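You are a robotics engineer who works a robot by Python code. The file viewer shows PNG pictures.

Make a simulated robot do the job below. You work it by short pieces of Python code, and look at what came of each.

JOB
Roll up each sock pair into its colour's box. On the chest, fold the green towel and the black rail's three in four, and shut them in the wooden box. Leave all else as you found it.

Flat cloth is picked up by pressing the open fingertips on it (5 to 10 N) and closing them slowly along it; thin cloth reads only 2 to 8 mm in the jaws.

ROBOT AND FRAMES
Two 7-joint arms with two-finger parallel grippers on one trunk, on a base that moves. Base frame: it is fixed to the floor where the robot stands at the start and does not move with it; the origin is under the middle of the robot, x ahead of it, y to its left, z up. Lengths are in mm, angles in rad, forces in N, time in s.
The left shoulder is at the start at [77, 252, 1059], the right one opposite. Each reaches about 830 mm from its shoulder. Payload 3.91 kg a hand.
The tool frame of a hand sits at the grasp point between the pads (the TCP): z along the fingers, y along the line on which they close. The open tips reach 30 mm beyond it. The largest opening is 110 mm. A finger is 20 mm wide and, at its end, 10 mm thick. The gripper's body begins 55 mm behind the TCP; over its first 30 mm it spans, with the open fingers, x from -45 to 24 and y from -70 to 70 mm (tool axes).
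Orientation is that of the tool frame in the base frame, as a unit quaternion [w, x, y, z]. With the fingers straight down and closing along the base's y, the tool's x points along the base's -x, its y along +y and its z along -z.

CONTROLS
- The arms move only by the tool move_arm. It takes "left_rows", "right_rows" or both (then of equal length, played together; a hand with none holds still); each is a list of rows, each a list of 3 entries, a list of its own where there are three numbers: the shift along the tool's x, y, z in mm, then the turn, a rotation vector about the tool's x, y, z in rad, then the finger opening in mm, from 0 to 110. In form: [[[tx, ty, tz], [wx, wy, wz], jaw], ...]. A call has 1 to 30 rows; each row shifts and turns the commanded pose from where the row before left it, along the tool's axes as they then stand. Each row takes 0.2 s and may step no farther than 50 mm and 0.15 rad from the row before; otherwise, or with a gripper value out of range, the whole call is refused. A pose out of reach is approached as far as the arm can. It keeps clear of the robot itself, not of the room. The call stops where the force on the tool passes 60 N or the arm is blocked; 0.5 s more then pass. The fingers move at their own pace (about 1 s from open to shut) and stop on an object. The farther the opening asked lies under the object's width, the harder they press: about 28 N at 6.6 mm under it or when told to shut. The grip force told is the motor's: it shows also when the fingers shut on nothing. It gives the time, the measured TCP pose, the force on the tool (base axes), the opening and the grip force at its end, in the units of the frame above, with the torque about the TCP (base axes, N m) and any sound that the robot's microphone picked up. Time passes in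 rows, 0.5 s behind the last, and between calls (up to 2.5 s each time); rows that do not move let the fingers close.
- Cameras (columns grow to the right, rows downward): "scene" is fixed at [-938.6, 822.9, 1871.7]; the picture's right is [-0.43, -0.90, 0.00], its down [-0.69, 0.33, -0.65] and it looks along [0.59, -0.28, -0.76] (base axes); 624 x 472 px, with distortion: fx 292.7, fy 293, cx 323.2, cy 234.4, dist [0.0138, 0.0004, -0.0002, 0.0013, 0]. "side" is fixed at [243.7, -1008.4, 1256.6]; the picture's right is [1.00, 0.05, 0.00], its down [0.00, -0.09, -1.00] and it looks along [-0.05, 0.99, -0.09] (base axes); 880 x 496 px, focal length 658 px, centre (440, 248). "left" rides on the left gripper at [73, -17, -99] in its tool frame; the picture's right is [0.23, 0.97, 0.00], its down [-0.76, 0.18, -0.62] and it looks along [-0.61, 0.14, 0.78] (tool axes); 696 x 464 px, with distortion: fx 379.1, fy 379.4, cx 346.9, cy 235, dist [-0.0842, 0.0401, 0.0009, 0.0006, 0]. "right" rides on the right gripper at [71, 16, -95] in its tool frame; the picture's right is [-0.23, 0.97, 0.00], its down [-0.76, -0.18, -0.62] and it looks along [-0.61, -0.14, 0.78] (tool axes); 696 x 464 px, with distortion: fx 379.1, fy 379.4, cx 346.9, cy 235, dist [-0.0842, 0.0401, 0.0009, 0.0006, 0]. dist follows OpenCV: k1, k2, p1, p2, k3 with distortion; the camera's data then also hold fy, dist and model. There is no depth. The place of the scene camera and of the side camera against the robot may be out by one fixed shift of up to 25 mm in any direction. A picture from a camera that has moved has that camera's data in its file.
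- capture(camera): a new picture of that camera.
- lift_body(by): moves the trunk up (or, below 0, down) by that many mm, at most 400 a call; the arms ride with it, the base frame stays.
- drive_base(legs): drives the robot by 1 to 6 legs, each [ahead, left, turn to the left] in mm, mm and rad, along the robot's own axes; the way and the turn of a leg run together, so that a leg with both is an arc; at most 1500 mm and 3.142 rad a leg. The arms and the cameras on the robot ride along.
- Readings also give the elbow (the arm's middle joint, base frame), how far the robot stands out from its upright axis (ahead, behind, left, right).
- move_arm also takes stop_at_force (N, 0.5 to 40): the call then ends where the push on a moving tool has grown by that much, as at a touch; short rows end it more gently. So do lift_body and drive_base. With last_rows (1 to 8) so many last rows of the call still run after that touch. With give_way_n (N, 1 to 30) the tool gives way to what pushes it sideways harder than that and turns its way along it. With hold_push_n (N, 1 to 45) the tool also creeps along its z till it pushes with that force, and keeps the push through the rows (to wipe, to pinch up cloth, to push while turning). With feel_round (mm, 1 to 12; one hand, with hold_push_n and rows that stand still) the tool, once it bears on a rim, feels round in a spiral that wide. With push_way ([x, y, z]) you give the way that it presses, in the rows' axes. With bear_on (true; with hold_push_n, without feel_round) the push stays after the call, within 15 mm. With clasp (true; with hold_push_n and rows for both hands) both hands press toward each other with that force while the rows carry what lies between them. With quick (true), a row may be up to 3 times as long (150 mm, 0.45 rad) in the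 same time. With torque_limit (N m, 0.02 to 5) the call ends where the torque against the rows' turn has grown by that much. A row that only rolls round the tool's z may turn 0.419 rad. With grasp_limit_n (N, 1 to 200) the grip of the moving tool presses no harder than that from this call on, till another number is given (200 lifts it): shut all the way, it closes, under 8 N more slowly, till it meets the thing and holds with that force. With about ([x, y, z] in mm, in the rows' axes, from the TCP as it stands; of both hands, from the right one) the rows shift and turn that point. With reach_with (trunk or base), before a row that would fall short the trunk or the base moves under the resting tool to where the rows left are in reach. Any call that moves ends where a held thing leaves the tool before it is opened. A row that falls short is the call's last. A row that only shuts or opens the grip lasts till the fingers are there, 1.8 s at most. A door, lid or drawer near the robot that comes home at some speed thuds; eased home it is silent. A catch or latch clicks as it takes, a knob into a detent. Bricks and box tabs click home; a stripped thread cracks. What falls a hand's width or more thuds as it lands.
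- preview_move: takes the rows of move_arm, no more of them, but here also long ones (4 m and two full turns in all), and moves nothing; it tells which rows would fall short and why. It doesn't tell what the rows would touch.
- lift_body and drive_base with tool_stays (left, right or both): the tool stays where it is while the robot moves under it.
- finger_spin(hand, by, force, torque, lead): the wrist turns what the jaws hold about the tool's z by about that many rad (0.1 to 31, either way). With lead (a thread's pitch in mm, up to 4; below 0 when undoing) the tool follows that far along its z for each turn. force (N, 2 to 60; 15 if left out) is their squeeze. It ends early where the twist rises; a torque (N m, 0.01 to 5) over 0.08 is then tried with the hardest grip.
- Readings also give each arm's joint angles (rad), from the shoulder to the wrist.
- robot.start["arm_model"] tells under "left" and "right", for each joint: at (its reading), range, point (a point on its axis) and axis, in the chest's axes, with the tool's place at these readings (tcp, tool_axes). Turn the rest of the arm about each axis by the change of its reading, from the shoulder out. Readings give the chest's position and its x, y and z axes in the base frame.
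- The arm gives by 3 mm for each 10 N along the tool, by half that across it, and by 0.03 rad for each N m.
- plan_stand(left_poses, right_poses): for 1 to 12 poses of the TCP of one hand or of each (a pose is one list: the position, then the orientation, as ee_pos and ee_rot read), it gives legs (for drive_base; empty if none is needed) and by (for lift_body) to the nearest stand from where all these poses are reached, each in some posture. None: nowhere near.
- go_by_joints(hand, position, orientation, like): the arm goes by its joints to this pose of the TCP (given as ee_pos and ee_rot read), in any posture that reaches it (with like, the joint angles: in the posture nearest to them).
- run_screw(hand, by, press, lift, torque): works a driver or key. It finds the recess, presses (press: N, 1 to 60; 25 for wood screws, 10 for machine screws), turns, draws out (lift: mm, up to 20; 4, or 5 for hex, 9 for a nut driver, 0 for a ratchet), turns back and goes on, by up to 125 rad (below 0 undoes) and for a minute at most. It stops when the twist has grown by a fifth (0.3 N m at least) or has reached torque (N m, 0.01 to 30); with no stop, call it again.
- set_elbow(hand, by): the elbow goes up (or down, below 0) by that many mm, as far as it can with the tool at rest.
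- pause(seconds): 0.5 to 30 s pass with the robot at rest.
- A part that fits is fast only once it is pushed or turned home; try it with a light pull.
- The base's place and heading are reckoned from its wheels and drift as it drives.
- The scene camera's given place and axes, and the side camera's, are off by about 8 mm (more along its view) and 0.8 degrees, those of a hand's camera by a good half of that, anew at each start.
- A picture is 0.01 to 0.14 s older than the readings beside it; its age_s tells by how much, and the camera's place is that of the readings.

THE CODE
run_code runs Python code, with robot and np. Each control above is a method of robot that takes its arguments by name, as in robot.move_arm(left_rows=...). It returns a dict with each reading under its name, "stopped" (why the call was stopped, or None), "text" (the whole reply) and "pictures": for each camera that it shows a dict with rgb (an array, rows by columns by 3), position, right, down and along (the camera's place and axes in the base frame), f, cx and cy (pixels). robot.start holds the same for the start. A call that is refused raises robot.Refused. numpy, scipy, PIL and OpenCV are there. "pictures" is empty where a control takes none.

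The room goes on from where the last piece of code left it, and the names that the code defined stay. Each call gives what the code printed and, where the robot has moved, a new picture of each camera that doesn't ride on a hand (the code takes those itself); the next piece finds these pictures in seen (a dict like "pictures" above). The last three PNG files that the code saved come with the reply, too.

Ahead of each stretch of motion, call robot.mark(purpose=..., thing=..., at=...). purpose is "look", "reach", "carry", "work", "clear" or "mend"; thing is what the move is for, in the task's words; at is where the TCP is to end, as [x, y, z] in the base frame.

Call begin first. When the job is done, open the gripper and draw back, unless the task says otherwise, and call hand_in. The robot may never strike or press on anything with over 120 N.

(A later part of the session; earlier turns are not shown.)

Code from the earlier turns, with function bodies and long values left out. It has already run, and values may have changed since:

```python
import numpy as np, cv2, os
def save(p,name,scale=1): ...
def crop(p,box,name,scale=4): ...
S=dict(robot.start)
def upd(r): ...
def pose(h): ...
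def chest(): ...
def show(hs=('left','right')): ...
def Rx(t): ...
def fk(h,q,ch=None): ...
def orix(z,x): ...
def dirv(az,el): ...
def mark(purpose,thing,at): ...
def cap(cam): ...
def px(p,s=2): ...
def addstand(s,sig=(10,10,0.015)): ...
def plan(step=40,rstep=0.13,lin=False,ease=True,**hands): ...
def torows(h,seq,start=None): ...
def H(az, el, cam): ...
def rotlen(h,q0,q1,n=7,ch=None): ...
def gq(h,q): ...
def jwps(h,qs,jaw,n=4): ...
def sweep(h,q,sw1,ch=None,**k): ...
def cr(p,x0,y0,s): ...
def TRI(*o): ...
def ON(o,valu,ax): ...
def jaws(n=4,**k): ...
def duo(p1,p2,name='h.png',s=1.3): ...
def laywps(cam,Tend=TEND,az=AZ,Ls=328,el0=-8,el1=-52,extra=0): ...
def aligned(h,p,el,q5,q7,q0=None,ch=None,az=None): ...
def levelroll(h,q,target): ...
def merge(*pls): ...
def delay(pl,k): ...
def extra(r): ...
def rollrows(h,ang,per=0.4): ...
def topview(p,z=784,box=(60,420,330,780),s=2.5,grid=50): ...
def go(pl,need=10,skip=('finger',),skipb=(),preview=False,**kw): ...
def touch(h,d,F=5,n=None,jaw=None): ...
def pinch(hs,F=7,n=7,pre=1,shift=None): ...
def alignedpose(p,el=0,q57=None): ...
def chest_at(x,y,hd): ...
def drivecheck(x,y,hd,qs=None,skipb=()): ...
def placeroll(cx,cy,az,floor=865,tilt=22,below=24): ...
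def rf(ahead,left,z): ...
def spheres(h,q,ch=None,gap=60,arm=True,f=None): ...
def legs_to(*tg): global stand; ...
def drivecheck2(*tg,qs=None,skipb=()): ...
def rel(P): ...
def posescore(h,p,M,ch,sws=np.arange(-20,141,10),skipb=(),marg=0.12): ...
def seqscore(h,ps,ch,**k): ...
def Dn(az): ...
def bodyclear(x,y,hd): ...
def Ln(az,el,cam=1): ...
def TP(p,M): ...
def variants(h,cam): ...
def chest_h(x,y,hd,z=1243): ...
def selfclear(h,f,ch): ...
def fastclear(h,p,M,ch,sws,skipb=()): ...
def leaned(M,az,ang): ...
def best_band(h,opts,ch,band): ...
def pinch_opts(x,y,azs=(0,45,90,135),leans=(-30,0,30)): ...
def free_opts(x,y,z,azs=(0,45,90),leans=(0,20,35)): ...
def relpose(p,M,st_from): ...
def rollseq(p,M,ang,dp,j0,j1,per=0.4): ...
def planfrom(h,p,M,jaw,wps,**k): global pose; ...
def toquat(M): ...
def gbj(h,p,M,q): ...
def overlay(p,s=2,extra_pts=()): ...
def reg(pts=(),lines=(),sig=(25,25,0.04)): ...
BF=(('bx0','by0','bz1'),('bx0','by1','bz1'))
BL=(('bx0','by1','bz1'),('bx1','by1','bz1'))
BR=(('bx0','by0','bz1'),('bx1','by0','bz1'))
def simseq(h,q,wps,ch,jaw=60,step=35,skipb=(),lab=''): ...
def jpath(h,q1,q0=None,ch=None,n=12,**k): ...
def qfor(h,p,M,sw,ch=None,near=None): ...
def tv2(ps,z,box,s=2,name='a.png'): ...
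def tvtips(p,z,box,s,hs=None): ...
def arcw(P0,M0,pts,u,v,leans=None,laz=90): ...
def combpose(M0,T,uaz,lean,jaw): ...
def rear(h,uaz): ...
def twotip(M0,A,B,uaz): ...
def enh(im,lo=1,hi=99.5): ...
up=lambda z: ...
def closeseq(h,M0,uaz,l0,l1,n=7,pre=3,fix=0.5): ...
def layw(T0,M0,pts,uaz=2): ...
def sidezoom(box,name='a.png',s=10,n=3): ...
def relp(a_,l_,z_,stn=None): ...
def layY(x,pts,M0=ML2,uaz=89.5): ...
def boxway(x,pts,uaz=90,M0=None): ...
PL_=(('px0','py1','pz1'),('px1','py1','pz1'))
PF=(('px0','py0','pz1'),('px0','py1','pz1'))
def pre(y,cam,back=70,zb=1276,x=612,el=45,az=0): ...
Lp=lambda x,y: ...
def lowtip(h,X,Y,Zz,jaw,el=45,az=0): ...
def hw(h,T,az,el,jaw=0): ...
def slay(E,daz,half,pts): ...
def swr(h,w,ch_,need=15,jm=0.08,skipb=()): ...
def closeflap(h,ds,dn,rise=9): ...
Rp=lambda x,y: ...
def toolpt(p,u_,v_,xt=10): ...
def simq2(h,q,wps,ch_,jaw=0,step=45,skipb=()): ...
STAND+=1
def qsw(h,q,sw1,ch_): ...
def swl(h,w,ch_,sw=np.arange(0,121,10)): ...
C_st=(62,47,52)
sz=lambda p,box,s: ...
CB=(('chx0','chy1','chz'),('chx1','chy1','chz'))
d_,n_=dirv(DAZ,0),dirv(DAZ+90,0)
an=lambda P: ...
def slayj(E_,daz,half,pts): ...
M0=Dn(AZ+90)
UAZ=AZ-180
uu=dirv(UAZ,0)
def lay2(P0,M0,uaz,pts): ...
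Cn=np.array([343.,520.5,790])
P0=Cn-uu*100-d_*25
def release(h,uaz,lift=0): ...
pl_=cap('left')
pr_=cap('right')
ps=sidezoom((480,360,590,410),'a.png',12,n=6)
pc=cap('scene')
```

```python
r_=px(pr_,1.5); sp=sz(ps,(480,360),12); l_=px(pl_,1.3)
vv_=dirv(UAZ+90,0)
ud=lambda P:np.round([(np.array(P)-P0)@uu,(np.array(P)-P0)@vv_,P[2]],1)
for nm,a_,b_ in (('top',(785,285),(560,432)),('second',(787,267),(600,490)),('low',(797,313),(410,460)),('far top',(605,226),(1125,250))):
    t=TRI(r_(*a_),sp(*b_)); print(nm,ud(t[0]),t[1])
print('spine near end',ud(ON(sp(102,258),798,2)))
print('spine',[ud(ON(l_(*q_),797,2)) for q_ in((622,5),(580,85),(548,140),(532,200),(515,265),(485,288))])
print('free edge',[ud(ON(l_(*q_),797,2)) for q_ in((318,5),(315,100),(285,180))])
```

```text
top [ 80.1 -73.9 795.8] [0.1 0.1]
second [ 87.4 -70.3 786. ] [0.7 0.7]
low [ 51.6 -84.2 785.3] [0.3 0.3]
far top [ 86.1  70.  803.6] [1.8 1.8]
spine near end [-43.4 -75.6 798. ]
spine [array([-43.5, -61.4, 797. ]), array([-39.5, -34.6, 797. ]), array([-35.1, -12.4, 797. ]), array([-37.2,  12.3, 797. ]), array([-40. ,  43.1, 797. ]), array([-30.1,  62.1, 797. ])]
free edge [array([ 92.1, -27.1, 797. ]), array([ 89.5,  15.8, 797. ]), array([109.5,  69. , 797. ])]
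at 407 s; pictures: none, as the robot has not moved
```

```python
A_=np.r_[(P0+uu*-50+vv_*-2)[:2],784.5]; B_=np.r_[(P0+uu*11+vv_*-2)[:2],797]
w_=twotip(M0,A_,B_,UAZ); l0=np.degrees(np.arctan2(12.5,61)); print(w_[0],w_[2],l0)
wg=[(w_[0]+[0,0,30],w_[1],w_[2]),(w_[0]+[0,0,2.5],w_[1],w_[2])]
q=simseq('left',S['left_joint angles'],wg,chest(),50,lab='regrip')
for B2 in ((120,-20,-8),(125,20,-8),(125,-60,-2)):
    print(B2,bodyclear(*B2)); cB=chest_at(*B2)
    st0=boxway(578,[(372,1020,18)])[0]; pc_,Mc_=relpose(st0[0],st0[1],B2); print(pc_)
    q1=simseq('left',q,[(w_[0]+[0,0,70],M0,0),((w_[0]+pc_)/2+[0,0,70],leaned(Dn(235),145,8),0),(pc_,Mc_,0)],chest(),0,lab='carry')
    print(drivecheck2(B2,qs={'left':q1}))
    q2=simseq('left',q1,boxway(580,[(305,1010,29),(245,975,29),(200,938,28),(178,922,27)]),cB,0,lab='lay')
    for h,y in (('left',-80),('right',-283)):
        w=lowtip(h,625,y,1295,44); print(h,swl(h,w,cB))
```

```text
[226.3 574.9 820.1] 52.267567802187344 11.580619182228114
    regrip left 5 clear ((63, 'body', 'jar'), 4) self 78 short [] jm 0.32 minq4 1.32 sw [31, 35, 36] [0.8, 0.3, -0.6, 1.3, 0.8, -1.6, 0.5]
(120, -20, -8) (97, 'leg', 'ntab')
[ -28.3  634.7 1048.5]
    carry left 12 clear ((68, 'wrist', 'orail'), 11) self 78 short [] jm 0.0 minq4 1.37 sw [37, 59, 75] [1.2, 1.2, -0.9, 1.9, 1.2, -2.0, 0.7]
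{'left': ((-8, 'wrist', 'brown'), 0, 15), 'right': ((45, 'finger', 'wbF'), 0, 4)}
-8
    lay left 8 clear ((-5, 'wrist', 'brown'), 0) self 114 short [] jm 0.0 minq4 1.79 sw [79, 87, 86] [1.5, 0.6, -1.6, 1.8, 1.2, -1.9, 1.3]
left  51s 51s 51s 32  13  16  40  51  51  51  42   .   . 
right  51  51  51  51  51  51  51  51  51  51  51  51  51 
(125, 20, -8) (68, 'leg', 'ntab')
[   3.6  610.  1048.5]
    carry left 12 clear ((79, 'body', 'jar'), 0) self 78 short [] jm 0.0 minq4 1.37 sw [37, 59, 77] [1.3, 1.1, -1.0, 2.0, 1.2, -2.0, 0.9]
{'left': ((-8, 'wrist', 'brown'), 0, 15), 'right': ((45, 'finger', 'wbF'), 0, 5)}
-8
    lay left 8 clear ((-5, 'wrist', 'brown'), 0) self 103 short [] jm 0.0 minq4 1.74 sw [80, 89, 87] [1.5, 0.5, -1.6, 1.7, 1.2, -1.9, 1.4]
left   .  51s 51s 28  14  21  46  51  51  51  41   .   . 
right  51  51  51  51  51  51  51  51  51  51  51  51  51 
(125, -60, -2) (148, 'leg', 'ntab')
[  -1.3  661.4 1048.5]
    carry left 12 clear ((47, 'wrist', 'orail'), 11) self 78 short [] jm 0.0 minq4 1.37 sw [37, 58, 72] [1.2, 1.1, -0.9, 1.8, 1.1, -2.0, 0.6]
{'left': ((-8, 'wrist', 'brown'), 0, 15), 'right': ((45, 'finger', 'wbF'), 0, 4)}
-8
    lay left 8 clear ((-5, 'wrist', 'brown'), 0) self 111 short [] jm 0.0 minq4 1.75 sw [75, 84, 83] [1.5, 0.6, -1.5, 1.7, 1.1, -1.9, 1.1]
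left  51s 51s 51s 51  31  27  45  51  51  51  51   .   . 
right  51  51  51  51  51  51  51  51  51  51  51  51  51
at 407 s; pictures: none, as the robot has not moved
```

```python
for B2 in ((120,-20,-8),(120,-40,0),(125,10,-3),(130,58,2)):
    print(B2,bodyclear(*B2)); cB=chest_at(*B2)
    st0=boxway(578,[(395,985,27)])[0]; pc_,Mc_=relpose(st0[0],st0[1],B2); print(pc_)
    q1=simseq('left',q,[(w_[0]+[0,0,70],M0,0),((w_[0]+pc_)/2+[0,0,60],leaned(Dn(235),145,10),0),(pc_,Mc_,0)],chest(),0,lab='carry')
    print(drivecheck2(B2,qs={'left':q1}))
    q2=simseq('left',q1,boxway(580,[(360,1000,29),(300,1004,30),(245,975,29),(200,938,28),(178,922,27)]),cB,0,lab='lay')
    for h,y in (('left',-80),('right',-283)):
        w=lowtip(h,625,y,1295,44); print(h,swl(h,w,cB,),)
```

```text
(120, -20, -8) (97, 'leg', 'ntab')
[ -44.4  644.2 1011.7]
    carry left 12 clear ((80, 'body', 'jar'), 0) self 78 short [] jm 0.0 minq4 1.37 sw [37, 58, 78] [1.1, 1.2, -1.0, 1.9, 1.0, -2.0, 0.7]
{'left': ((36, 'wrist', 'brown'), 0, 15), 'right': ((45, 'finger', 'wbF'), 0, 4)}
36
    lay left 8 clear ((24, 'wrist', 'brown'), 1) self 114 short [] jm 0.0 minq4 1.79 sw [82, 88, 86] [1.5, 0.6, -1.6, 1.8, 1.2, -1.9, 1.3]
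left  51s 51s 51s 32  13  16  40  51  51  51  42   .   . 
right  51  51  51  51  51  51  51  51  51  51  51  51  51 
(120, -40, 0) (132, 'leg', 'ntab')
[  24.4  666.5 1011.7]
    carry left 11 clear ((79, 'body', 'jar'), 0) self 78 short [] jm 0.0 minq4 1.37 sw [37, 52, 74] [1.3, 1.0, -1.0, 1.8, 0.9, -2.0, 0.6]
{'left': ((36, 'wrist', 'brown'), 0, 15), 'right': ((45, 'finger', 'wbF'), 0, 5)}
36
    lay left 8 clear ((24, 'wrist', 'brown'), 1) self 99 short [] jm 0.0 minq4 1.66 sw [78, 85, 83] [1.5, 0.5, -1.5, 1.7, 1.1, -1.9, 1.1]
left  51s 51s 51s 51  41  38  51  51  51  51  51  51   . 
right  51  51  51  51  51  51  51  51  51  51  51  51  51 
(125, 10, -3) (82, 'leg', 'ntab')
[  29.7  630.2 1011.7]
    carry left 10 clear ((80, 'body', 'jar'), 0) self 78 short [] jm 0.01 minq4 1.37 sw [37, 58, 80] [1.4, 1.0, -1.2, 1.9, 1.0, -2.0, 0.8]
{'left': ((36, 'wrist', 'brown'), 0, 15), 'right': ((45, 'finger', 'wbF'), 0, 5)}
36
    lay left 8 clear ((24, 'wrist', 'brown'), 1) self 93 short [] jm 0.0 minq4 1.66 sw [83, 88, 86] [1.5, 0.4, -1.6, 1.7, 1.2, -1.9, 1.3]
left   .  51s 51s 45s 30  32  51  51  51  51  51   .   . 
right  51  51  51  51  51  51  51  51  51  51  51  51  51 
(130, 58, 2) (53, 'leg', 'ntab')
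[ 114.   596.4 1011.7]
    carry left 9 clear ((79, 'body', 'jar'), 0) self 78 short [] jm 0.0 minq4 1.37 sw [37, 51, 81] [1.5, 0.8, -1.4, 1.8, 1.1, -2.0, 0.9]
{'left': ((36, 'wrist', 'brown'), 0, 15), 'right': ((45, 'finger', 'wbF'), 0, 6)}
36
    lay left 8 clear ((24, 'wrist', 'brown'), 1) self 64 short [] jm 0.0 minq4 1.49 sw [84, 88, 86] [1.6, 0.2, -1.6, 1.5, 1.2, -1.9, 1.3]
left   .   .   .  51s 51s 51s 51s 51  51  51  51s 51s  . 
right  51  51  51  51  51  51  51  51  51  51  51   .   .
at 407 s; pictures: none, as the robot has not moved
```

```python
mark('reach','folded white towel',w_[0])
r=go(plan(step=18,left=wg))
r=go({'left':closeseq('left',M0,UAZ,l0,3,pre=3)},hold_push_n=7); show(['left'])
pl_=cap('left'); save(pl_,'h.png',1.3); ps=sidezoom((470,290,620,420),'a.png',6)
```

```text
left 6 rows, clear ((63, 'body', 'jar'), 5) short [] sw 36
   >> ["left joints allow a turn about the tool's z of: [3.665, -3.142]", 'stops so far: 2']
left 10 rows, clear ((62, 'body', 'jar'), 0) short [] sw 38
   >> ["left joints allow a turn about the tool's z of: [3.84, -2.967]", 'stops so far: 2']
   off left [ 3.  -2.  -5.1] 0.006
t 411.0 stopped None stand [69. 46.] 51.5 chest [  67.8   47.2 1243. ] trunk [-491.0, 23.0]
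left [232.3 570.9 824.8] z [0.05, -0.03, -1.0] y [-0.8, 0.6, -0.06] gap 12.5 grip 26.3 F [ 0.3 -0.8  7.5] 
   q [0.87, 0.31, -0.63, 1.32, 0.64, -1.68, 0.52] elbow [-52.2 440.  996.1]
at 411 s; pictures: scene, side, h.png, a.png
```

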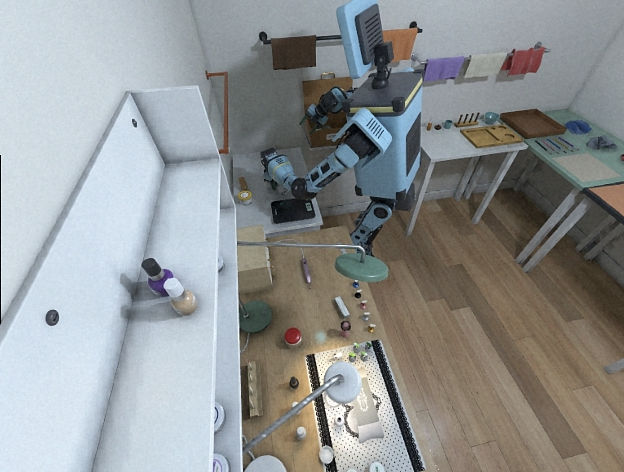

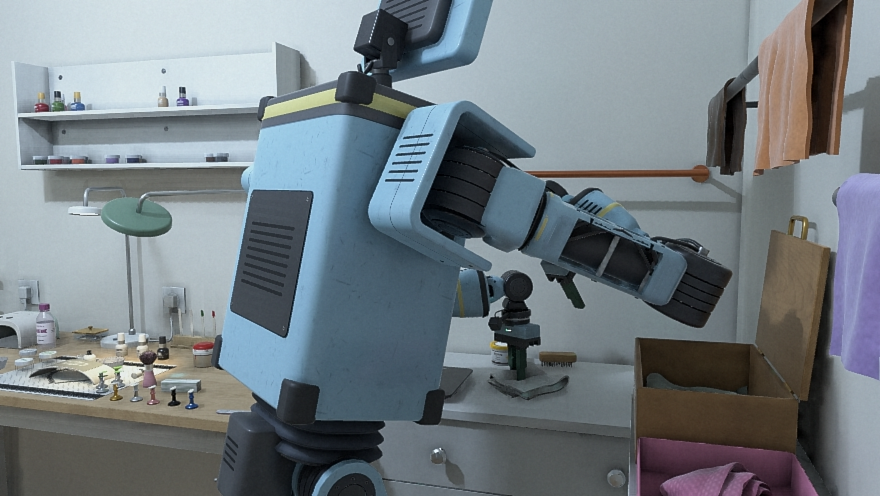

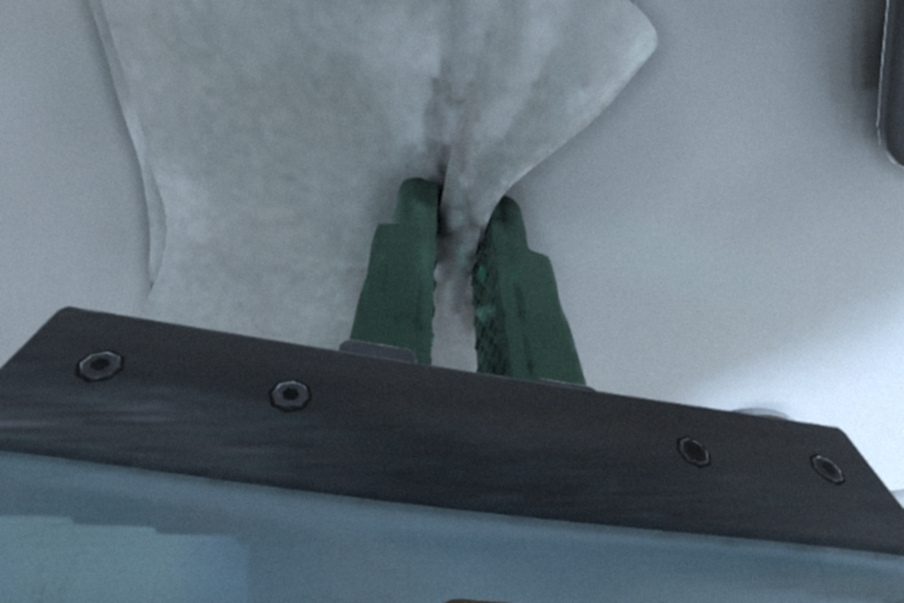

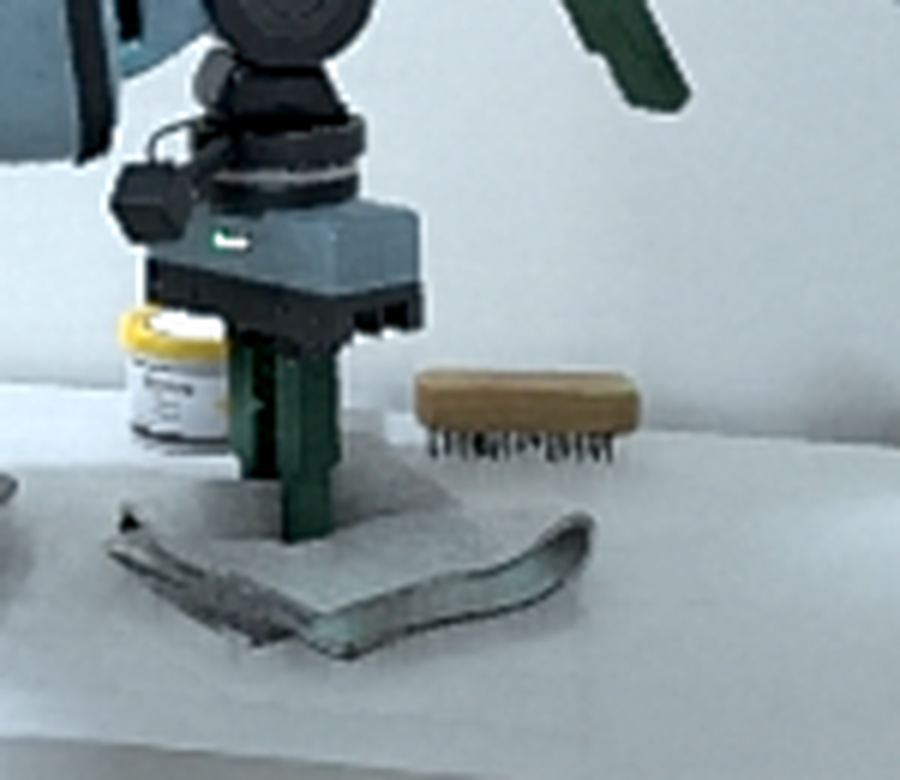

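```python
B2=(122,-40,-2)
st0=boxway(578,[(395,985,25)])[0]; pc_,Mc_=relpose(st0[0],st0[1],B2); p_,M_=pose('left')
mark('carry','folded white towel',[580,178,950])
r=go(plan(step=28,left=[(p_+[8,-6,50],M0,0),(p_+[0,0,125],M0,0),((p_+pc_)/2+[0,0,75],leaned(Dn(232),142,12),0),(pc_,Mc_,0)])); show(['left'])
print(drivecheck2(B2))
pl_=cap('left'); save(pl_,'h.png',1.3); pc=cap('scene'); crop(pc,(200,110,340,250),'c.png',6)
```

```text
left 15 rows, clear ((77, 'wrist', 'orail'), 14) short [] sw 74
   >> ["left joints allow a turn about the tool's z of: [3.665, -2.269]", 'stops so far: 2']
t 415.1 stopped None stand [69. 46.] 51.5 chest [  67.9   47.8 1243.2] trunk [-491.0, 23.0]
left [  -0.3  662.9 1009.7] z [-0.35, 0.25, -0.9] y [-0.73, 0.54, 0.43] gap 9.8 grip 26.8 F [ 0.4  0.2 -0.4] 
   q [1.4, 1.08, -1.24, 1.82, 1.06, -1.9, 0.68] elbow [-230.2  528.  1178. ]
{'left': ((36, 'wrist', 'brown'), 0, 15), 'right': ((46, 'finger', 'wbF'), 0, 4)}
36
at 416 s; pictures: scene, side, h.png, c.png
```

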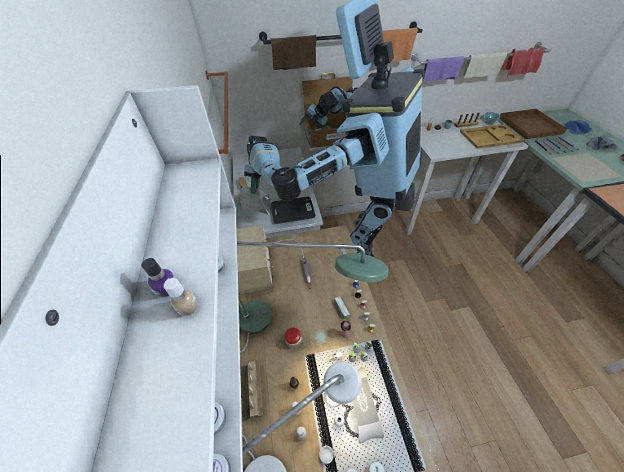

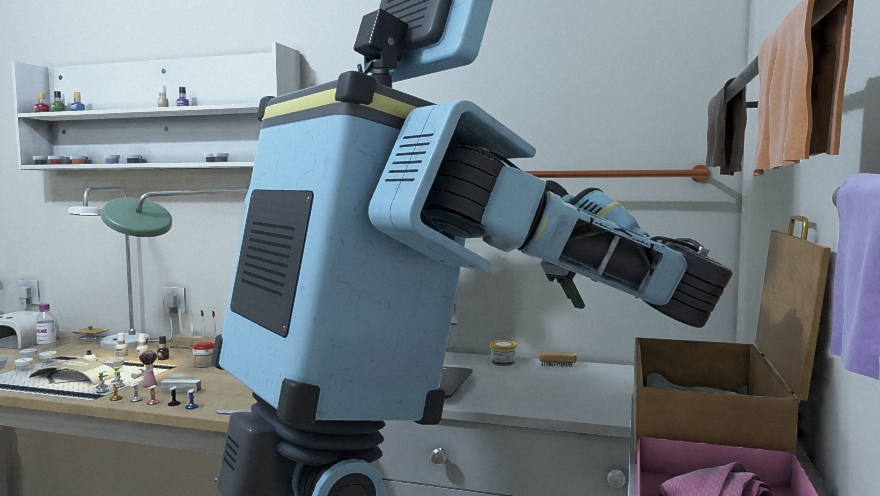

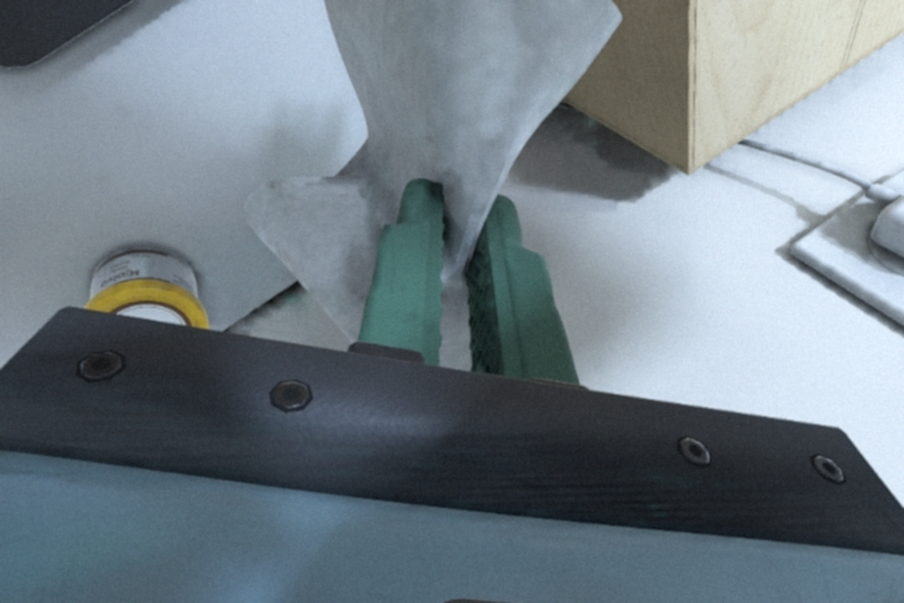

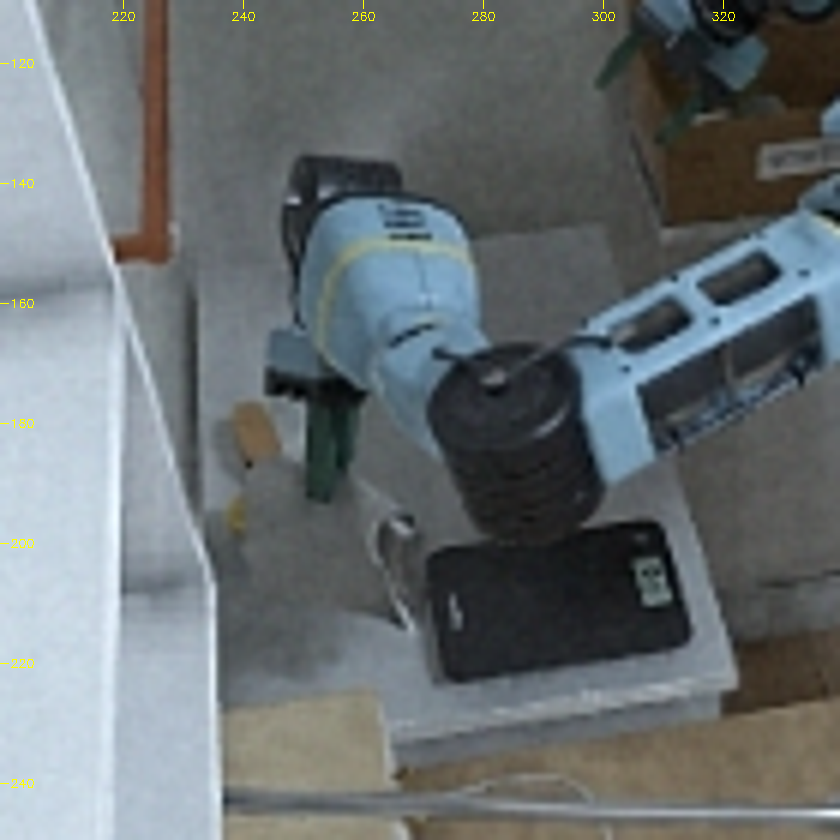

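```python
r=extra(upd(robot.drive_base(legs=legs_to(B2)))); STAND+=1; addstand(STAND); show()
pl_,pr_=cap('left'),cap('right'); save(np.hstack([overlay(pl_,1.3),overlay(pr_,1.3)]),'h.png')
ps=sidezoom((600,220,820,440),'a.png',4.5)
```

```text
>> ['stops so far: 2']
t 419.2 stopped None stand [121. -38.] -3.0 chest [ 122.   -39.1 1243.2] trunk [-492.0, 23.0]
left [ 584.5  372.3 1010.2] z [-0.0, 0.43, -0.9] y [0.02, 0.9, 0.43] gap 9.8 grip 26.4 F [ 0.2 -0.1 -0.5] 
   q [1.4, 1.08, -1.24, 1.82, 1.06, -1.9, 0.68] elbow [ 341.9  481.1 1178. ]
right [ 547.7 -134.2 1065.3] z [0.63, 0.08, -0.77] y [-0.76, -0.09, -0.64] gap 62.0 grip 0.1 F [ 0.4 -0.3  0.2] 
   q [1.32, 0.5, -1.19, 2.25, 0.62, -1.77, -0.31] elbow [ 398.8 -440.2 1110.1]
at 421 s; pictures: scene, side, h.png, a.png
```

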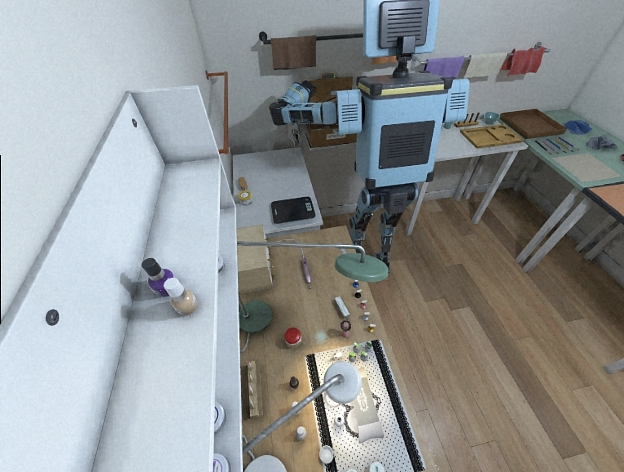

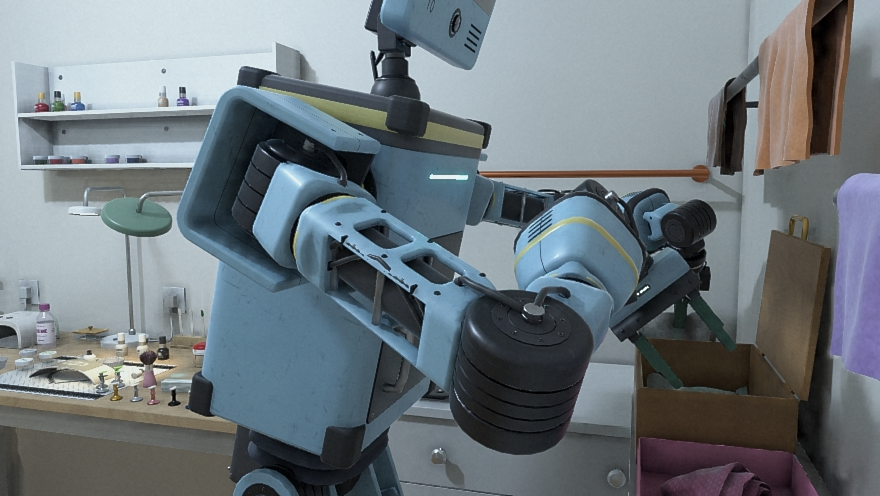

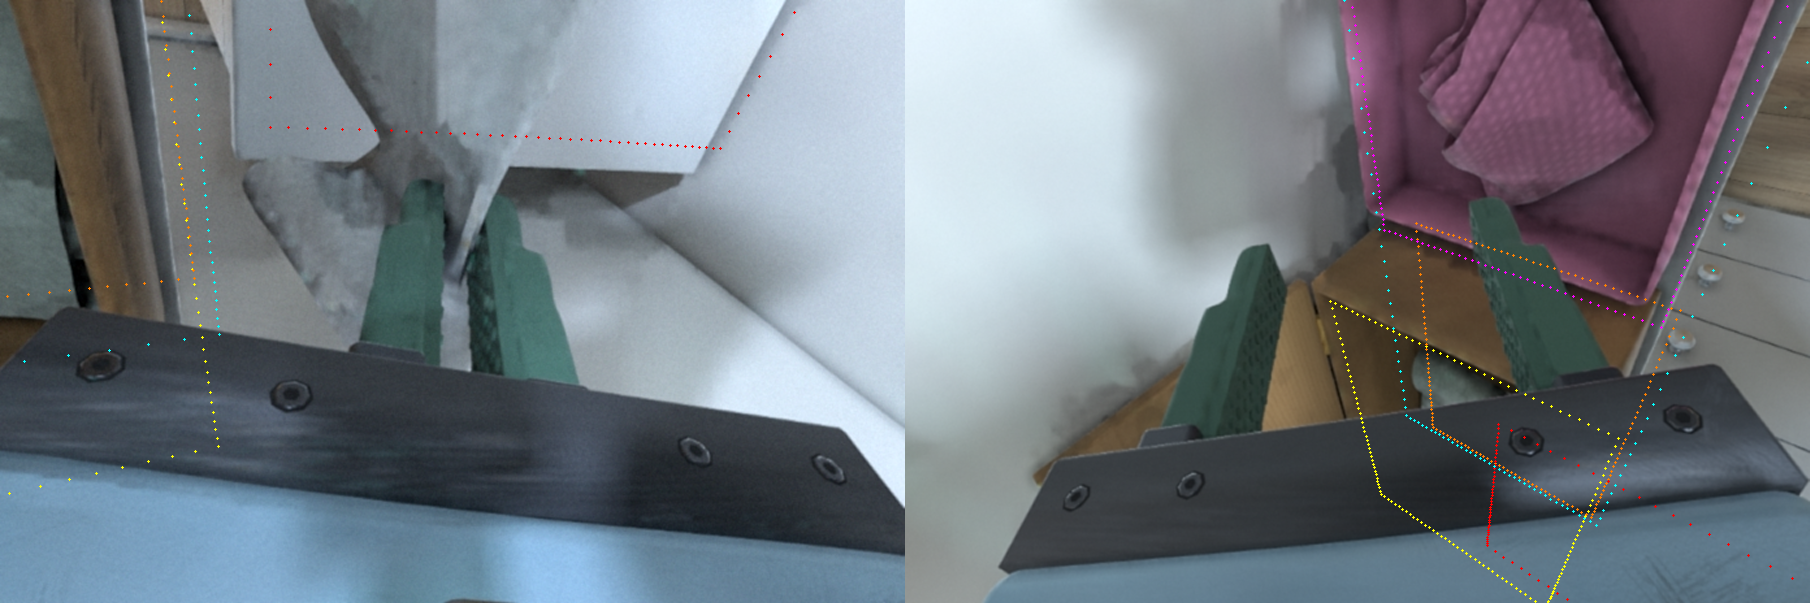

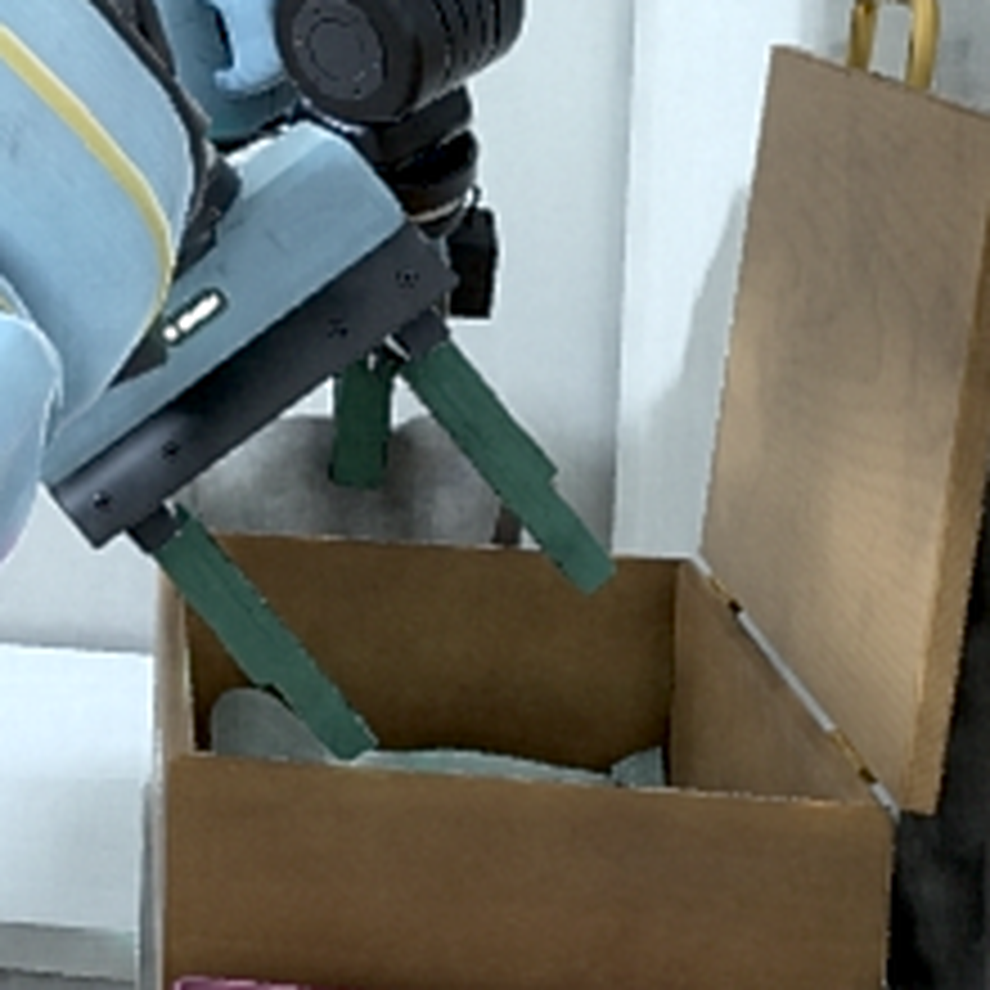

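```python
l_,r_=px(pl_,1.3),px(pr_,1.3)
print(BL,BR,BF,PL_,PF)
reg(pts=[(('chx1','chy0','chz'),l_(240,157)),(('chx1','chy1','chz'),l_(693,173)),(('bx1','by0','bz1'),r_(1315-905,280))],
    lines=[(*BL,l_(92,5)),(*BL,l_(160,300)),(*BR,r_(1500-905,380)),(*CB,l_(783,5))])
save(np.hstack([overlay(pl_,1.3),overlay(pr_,1.3)]),'h.png'); show()
sp=sz(ps,(600,220),4.5); p_,M_=pose('left')
print('side: tip',ON(sp(355,487),p_[1]+8,1),'towel',ON(sp(185,500),p_[1]+15,1),ON(sp(520,535),p_[1]+15,1), 'green', ON(sp(245,690),290,1),ON(sp(640,755),290,1))
```

```text
(('bx0', 'by1', 'bz1'), ('bx1', 'by1', 'bz1')) (('bx0', 'by0', 'bz1'), ('bx1', 'by0', 'bz1')) (('bx0', 'by0', 'bz1'), ('bx0', 'by1', 'bz1')) (('px0', 'py1', 'pz1'), ('px1', 'py1', 'pz1')) (('px0', 'py0', 'pz1'), ('px0', 'py1', 'pz1'))
res px [ 5.3 -0.2  3.4  1.  -0.2 -0.1  0.9 -8.6 -7.4  3.8] stand [121. -38.] -3.0 -> [111. -37.] -1.6
t 419.2 stopped None stand [111. -37.] -1.6 chest [ 111.8  -37.9 1243.2] trunk [-492.0, 23.0]
left [ 564.4  384.4 1010.2] z [-0.01, 0.43, -0.9] y [-0.0, 0.9, 0.43] gap 9.8 grip 26.4 F [ 0.2 -0.1 -0.5] 
   q [1.4, 1.08, -1.24, 1.82, 1.06, -1.9, 0.68] elbow [ 319.4  487.3 1178. ]
right [ 539.6 -122.9 1065.3] z [0.63, 0.09, -0.77] y [-0.76, -0.1, -0.64] gap 62.0 grip 0.1 F [ 0.4 -0.3  0.2] 
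   q [1.32, 0.5, -1.19, 2.25, 0.62, -1.77, -0.31] elbow [ 398.  -432.3 1110.1]
side: tip [565.9 392.4 974.6] towel [497.4 399.4 963.4] [632.3 399.4 956.5] green [520.2 290.  911.9] [664.9 290.  897.7]
at 421 s; pictures: h.png
```

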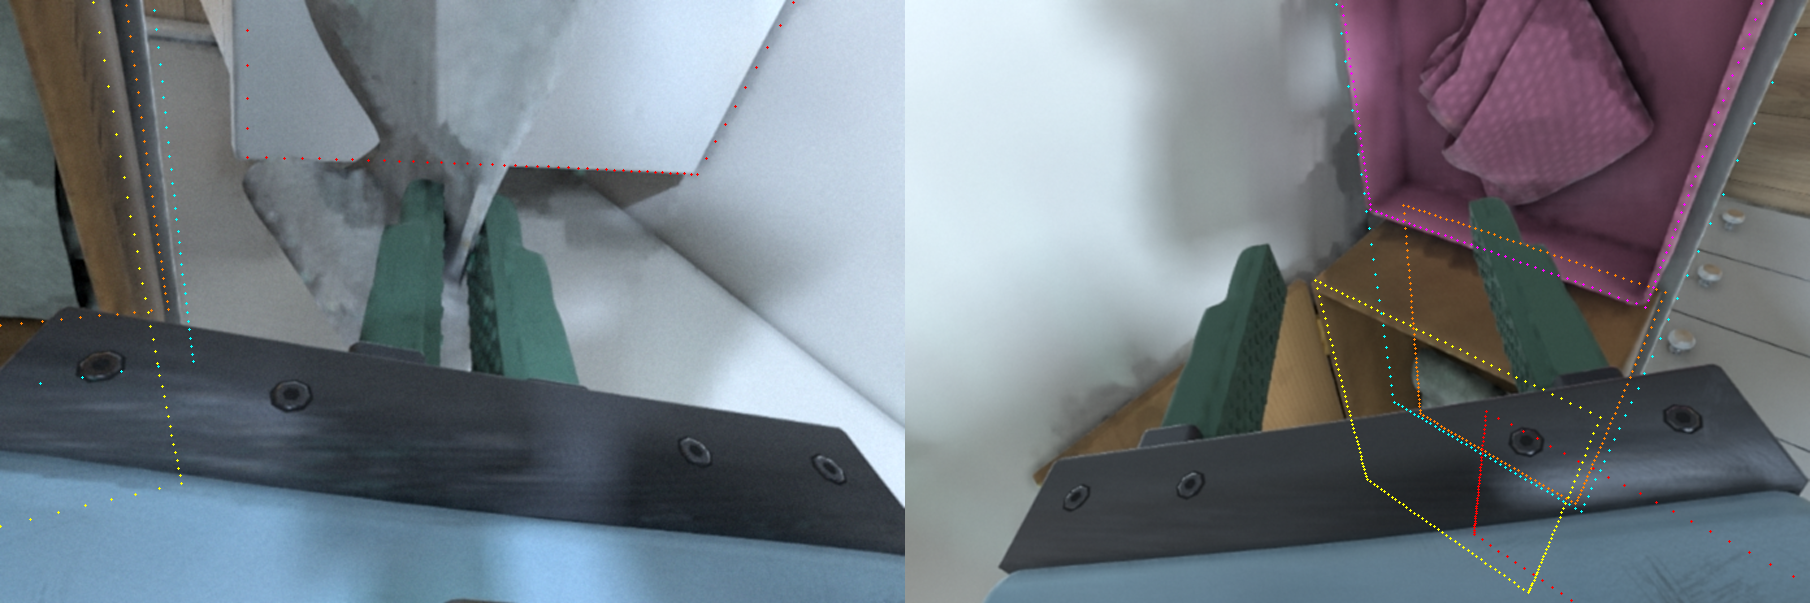

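```python
r=go(plan(step=22,left=boxway(583,[(355,1000,29),(300,1002,30),(248,970,30),(207,934,29),(186,919,28)])),need=8)
mark('clear','folded white towel',[583,140,1010])
r=go({'left':release('left',90,lift=8)},need=8); show(['left'])
pl_=cap('left'); save(tvtips(pl_,915,(470,710,60,330),3),'t.png'); save(pl_,'h.png',1.3)
```

```text
left 13 rows, clear ((24, 'wrist', 'brown'), 2) short [] sw 84
   >> ["left joints allow a turn about the tool's z of: [4.189, -1.92]", 'stops so far: 2']
left 5 rows, clear ((41, 'cam', 'wbF'), 0) short [] sw 97
   >> ["left joints allow a turn about the tool's z of: [4.189, -1.745]", 'stops so far: 2']
t 425.5 stopped None stand [111. -37.] -1.6 chest [ 111.6  -38.3 1243.5] trunk [-492.0, 23.0]
left [ 582.9  146.6 1021.5] z [0.0, 0.47, -0.88] y [-0.0, 0.88, 0.47] gap 50.3 grip 0.0 F [ 0.3 -0.  -0.1] 
   q [1.9, 0.46, -1.87, 1.68, 1.48, -1.77, 1.22] elbow [ 451.5  325.8 1266.1]
at 425 s; pictures: scene, side, t.png, h.png
```

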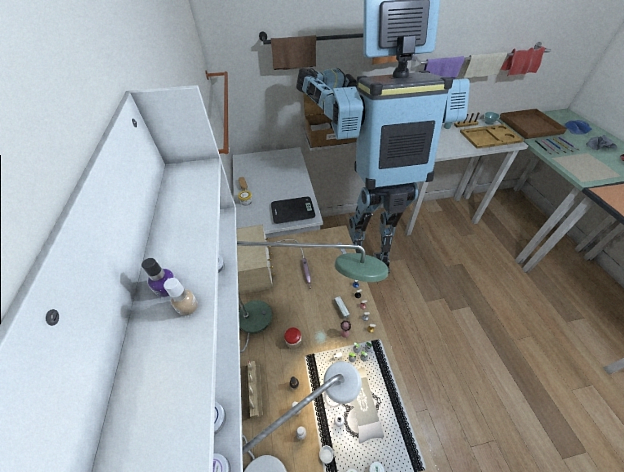

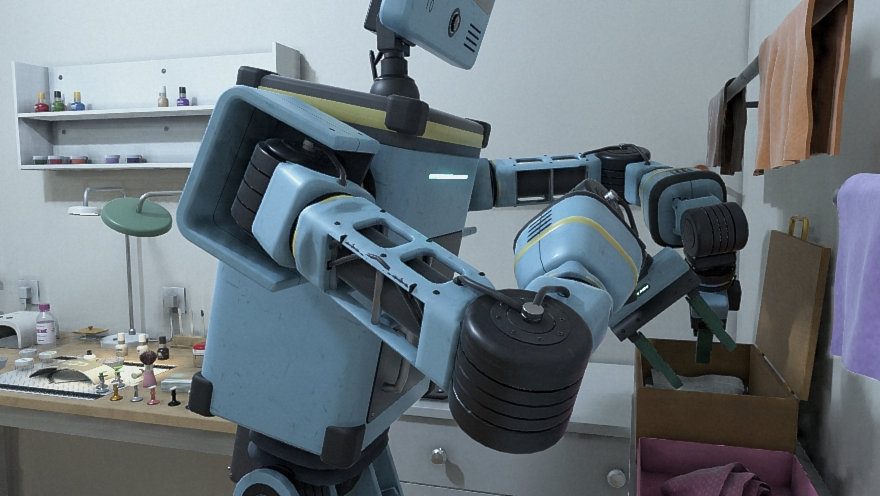

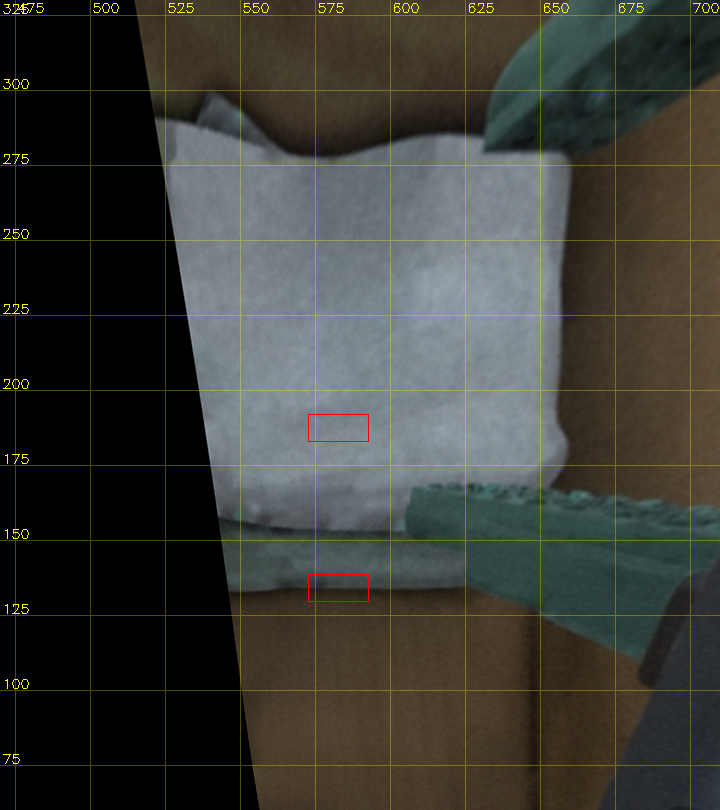

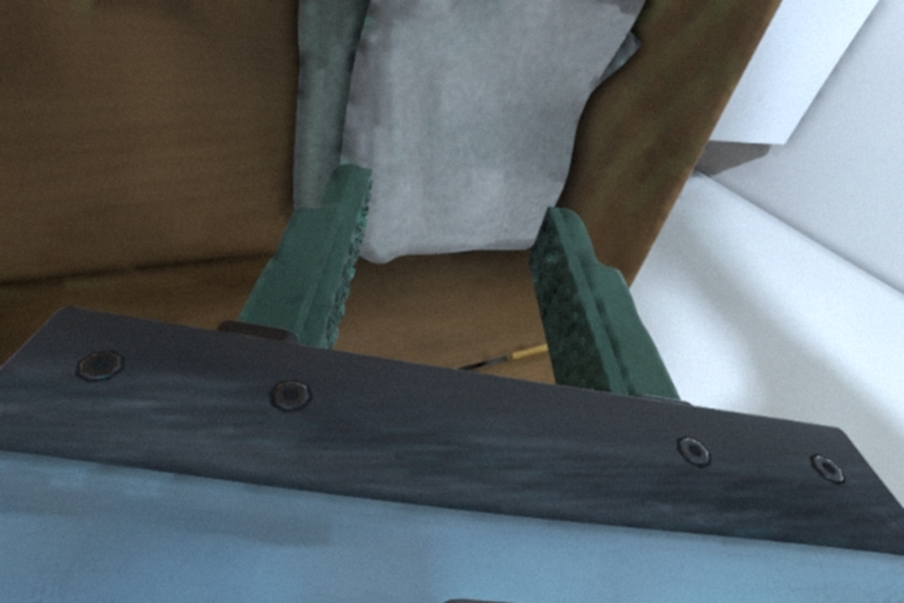

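```python
ps=sidezoom((740,0,880,200),'a.png',6)
ch=chest()
preL=pre(-84,-1)+(56,); preR=pre(-280,1)+(56,)
wL=[(np.array([530,110,1045.]),leaned(Dn(155),0,15),52),(np.array([555,80,1060.]),orix(dirv(-10,-50),dirv(120,0)),54),(np.array([578,30,1110.]),orix(dirv(-15,-12),dirv(90,0)),56),(np.array([560,-40,1190.]),H(-10,25,-1),56),preL]
wR=[(np.array([545,-190,1070.]),H(8,-45,1),60),(np.array([555,-235,1085.]),H(6,-33,1),58),(np.array([570,-262,1115.]),H(4,-15,1),56),(np.array([565,-278,1180.]),H(0,17,1),56),preR]
qL=simseq('left',S['left_joint angles'],wL,ch,50,lab='L'); qR=simseq('right',S['right_joint angles'],wR,ch,62,lab='R')
print(fk('left',qL)['E'],fk('right',qR)['E'])
Q={}
for h,y,q in (('left',-80,qL),('right',-283,qR)):
    q=simseq(h,q,[lowtip(h,632,y,1295,44)],ch,56,skipb=('orange',),lab='grip')
    Q[h]=simseq(h,q,[hw(h,[596,y,1258],0,8)],ch,0,skipb=('orange',),lab='pull')
print(drivecheck2((45,-37,-1.6),C_st,qs=Q,skipb=('orange',)))
```

```text
L left 28 clear ((48, 'fore', 'brown'), 0) self 50 short [] jm 0.0 minq4 1.76 sw [103, 105, 98] [1.7, 0.1, -1.9, 1.9, -0.9, -2.0, -0.0]
    R right 15 clear ((103, 'body', 'orange'), 5) self 107 short [] jm 0.05 minq4 2.29 sw [67, 76, 74] [1.0, 1.0, -1.1, 2.3, -1.3, -1.2, 0.2]
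[ 470.2  202.3 1200.2] [ 265.8 -556.  1093. ]
    grip left 4 clear ((75, 'upper', 'brown'), 3) self 52 short [] jm 0.03 minq4 1.81 sw [98, 99, 99] [1.8, 0.1, -1.8, 1.8, -0.8, -1.8, 0.1]
    pull left 6 clear ((76, 'upper', 'brown'), 0) self 54 short [] jm 0.05 minq4 1.85 sw [97, 88, 83] [1.7, 0.1, -1.5, 2.1, -0.3, -2.0, -0.2]
    grip right 4 clear ((75, 'cam', 'prail'), 3) self 143 short [] jm 0.21 minq4 2.19 sw [74, 72, 72] [1.1, 0.9, -1.1, 2.2, -1.1, -1.1, 0.2]
    pull right 6 clear ((82, 'cam', 'prail'), 0) self 121 short [] jm 0.0 minq4 2.24 sw [72, 74, 74] [1.2, 1.0, -1.0, 2.5, -0.2, -1.3, -0.2]
{'left': ((92, 'upper', 'brown'), 0, 0), 'right': ((41, 'finger', 'brown'), 1, 13)}
41
at 425 s; pictures: a.png
```

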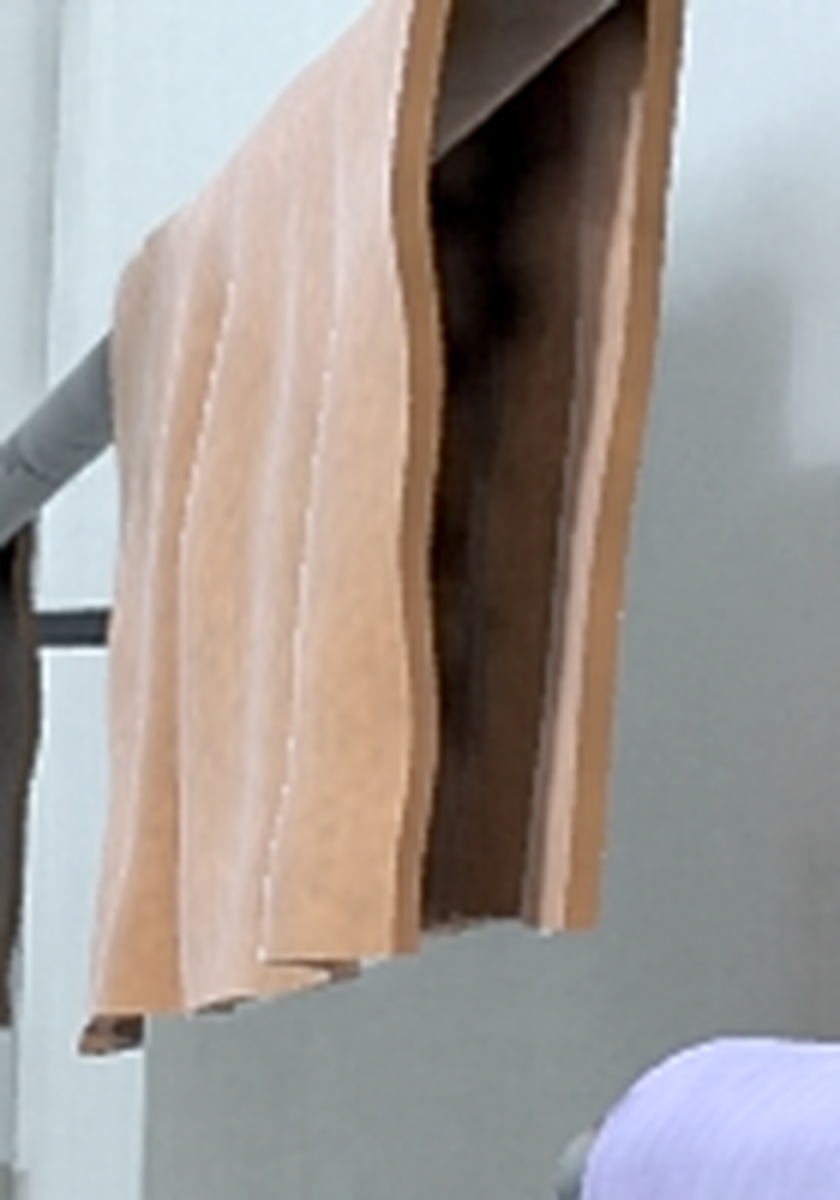

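```python
pl=plan(step=38,left=wL,right=wR); print(len(pl['left']))
if len(pl['left'])<=30: print(robot.preview_move(left_rows=torows('left',pl['left']),right_rows=torows('right',pl['right']))['text'][:600])
mark('reach','orange towel',preL[0])
r=go(pl,need=20); show()
pl_,pr_=cap('left'),cap('right'); duo(pl_,pr_)
```

```text
28
every row is in reach
left 28 rows, clear ((48, 'fore', 'brown'), 0) short [] sw 98
right 28 rows, clear ((104, 'body', 'orange'), 17) short [] sw 74
   >> ["left joints allow a turn about the tool's z of: [2.967, -3.142]", "right joints allow a turn about the tool's z of: [2.793, -3.142]", 'stops so far: 2']
t 431.6 stopped None stand [111. -37.] -1.6 chest [ 112.5  -38.3 1242.6] trunk [-492.0, 23.0]
left [ 538.1  -84.2 1240.4] z [0.71, -0.01, 0.7] y [-0.7, -0.0, 0.71] gap 56.2 grip 0.2 F [-0.1 -0.4 -0.1] 
   q [1.7, 0.09, -1.89, 1.92, -0.95, -1.99, -0.03] elbow [ 471.1  203.3 1196. ]
right [ 537.  -280.2 1241. ] z [0.71, 0.0, 0.71] y [0.71, -0.0, -0.71] gap 56.2 grip 0.1 F [ 0.6 -0.2  1.4] 
   q [0.95, 0.98, -1.12, 2.33, -1.31, -1.24, 0.21] elbow [ 265.5 -556.4 1092.1]
at 432 s; pictures: scene, side, h.png
```

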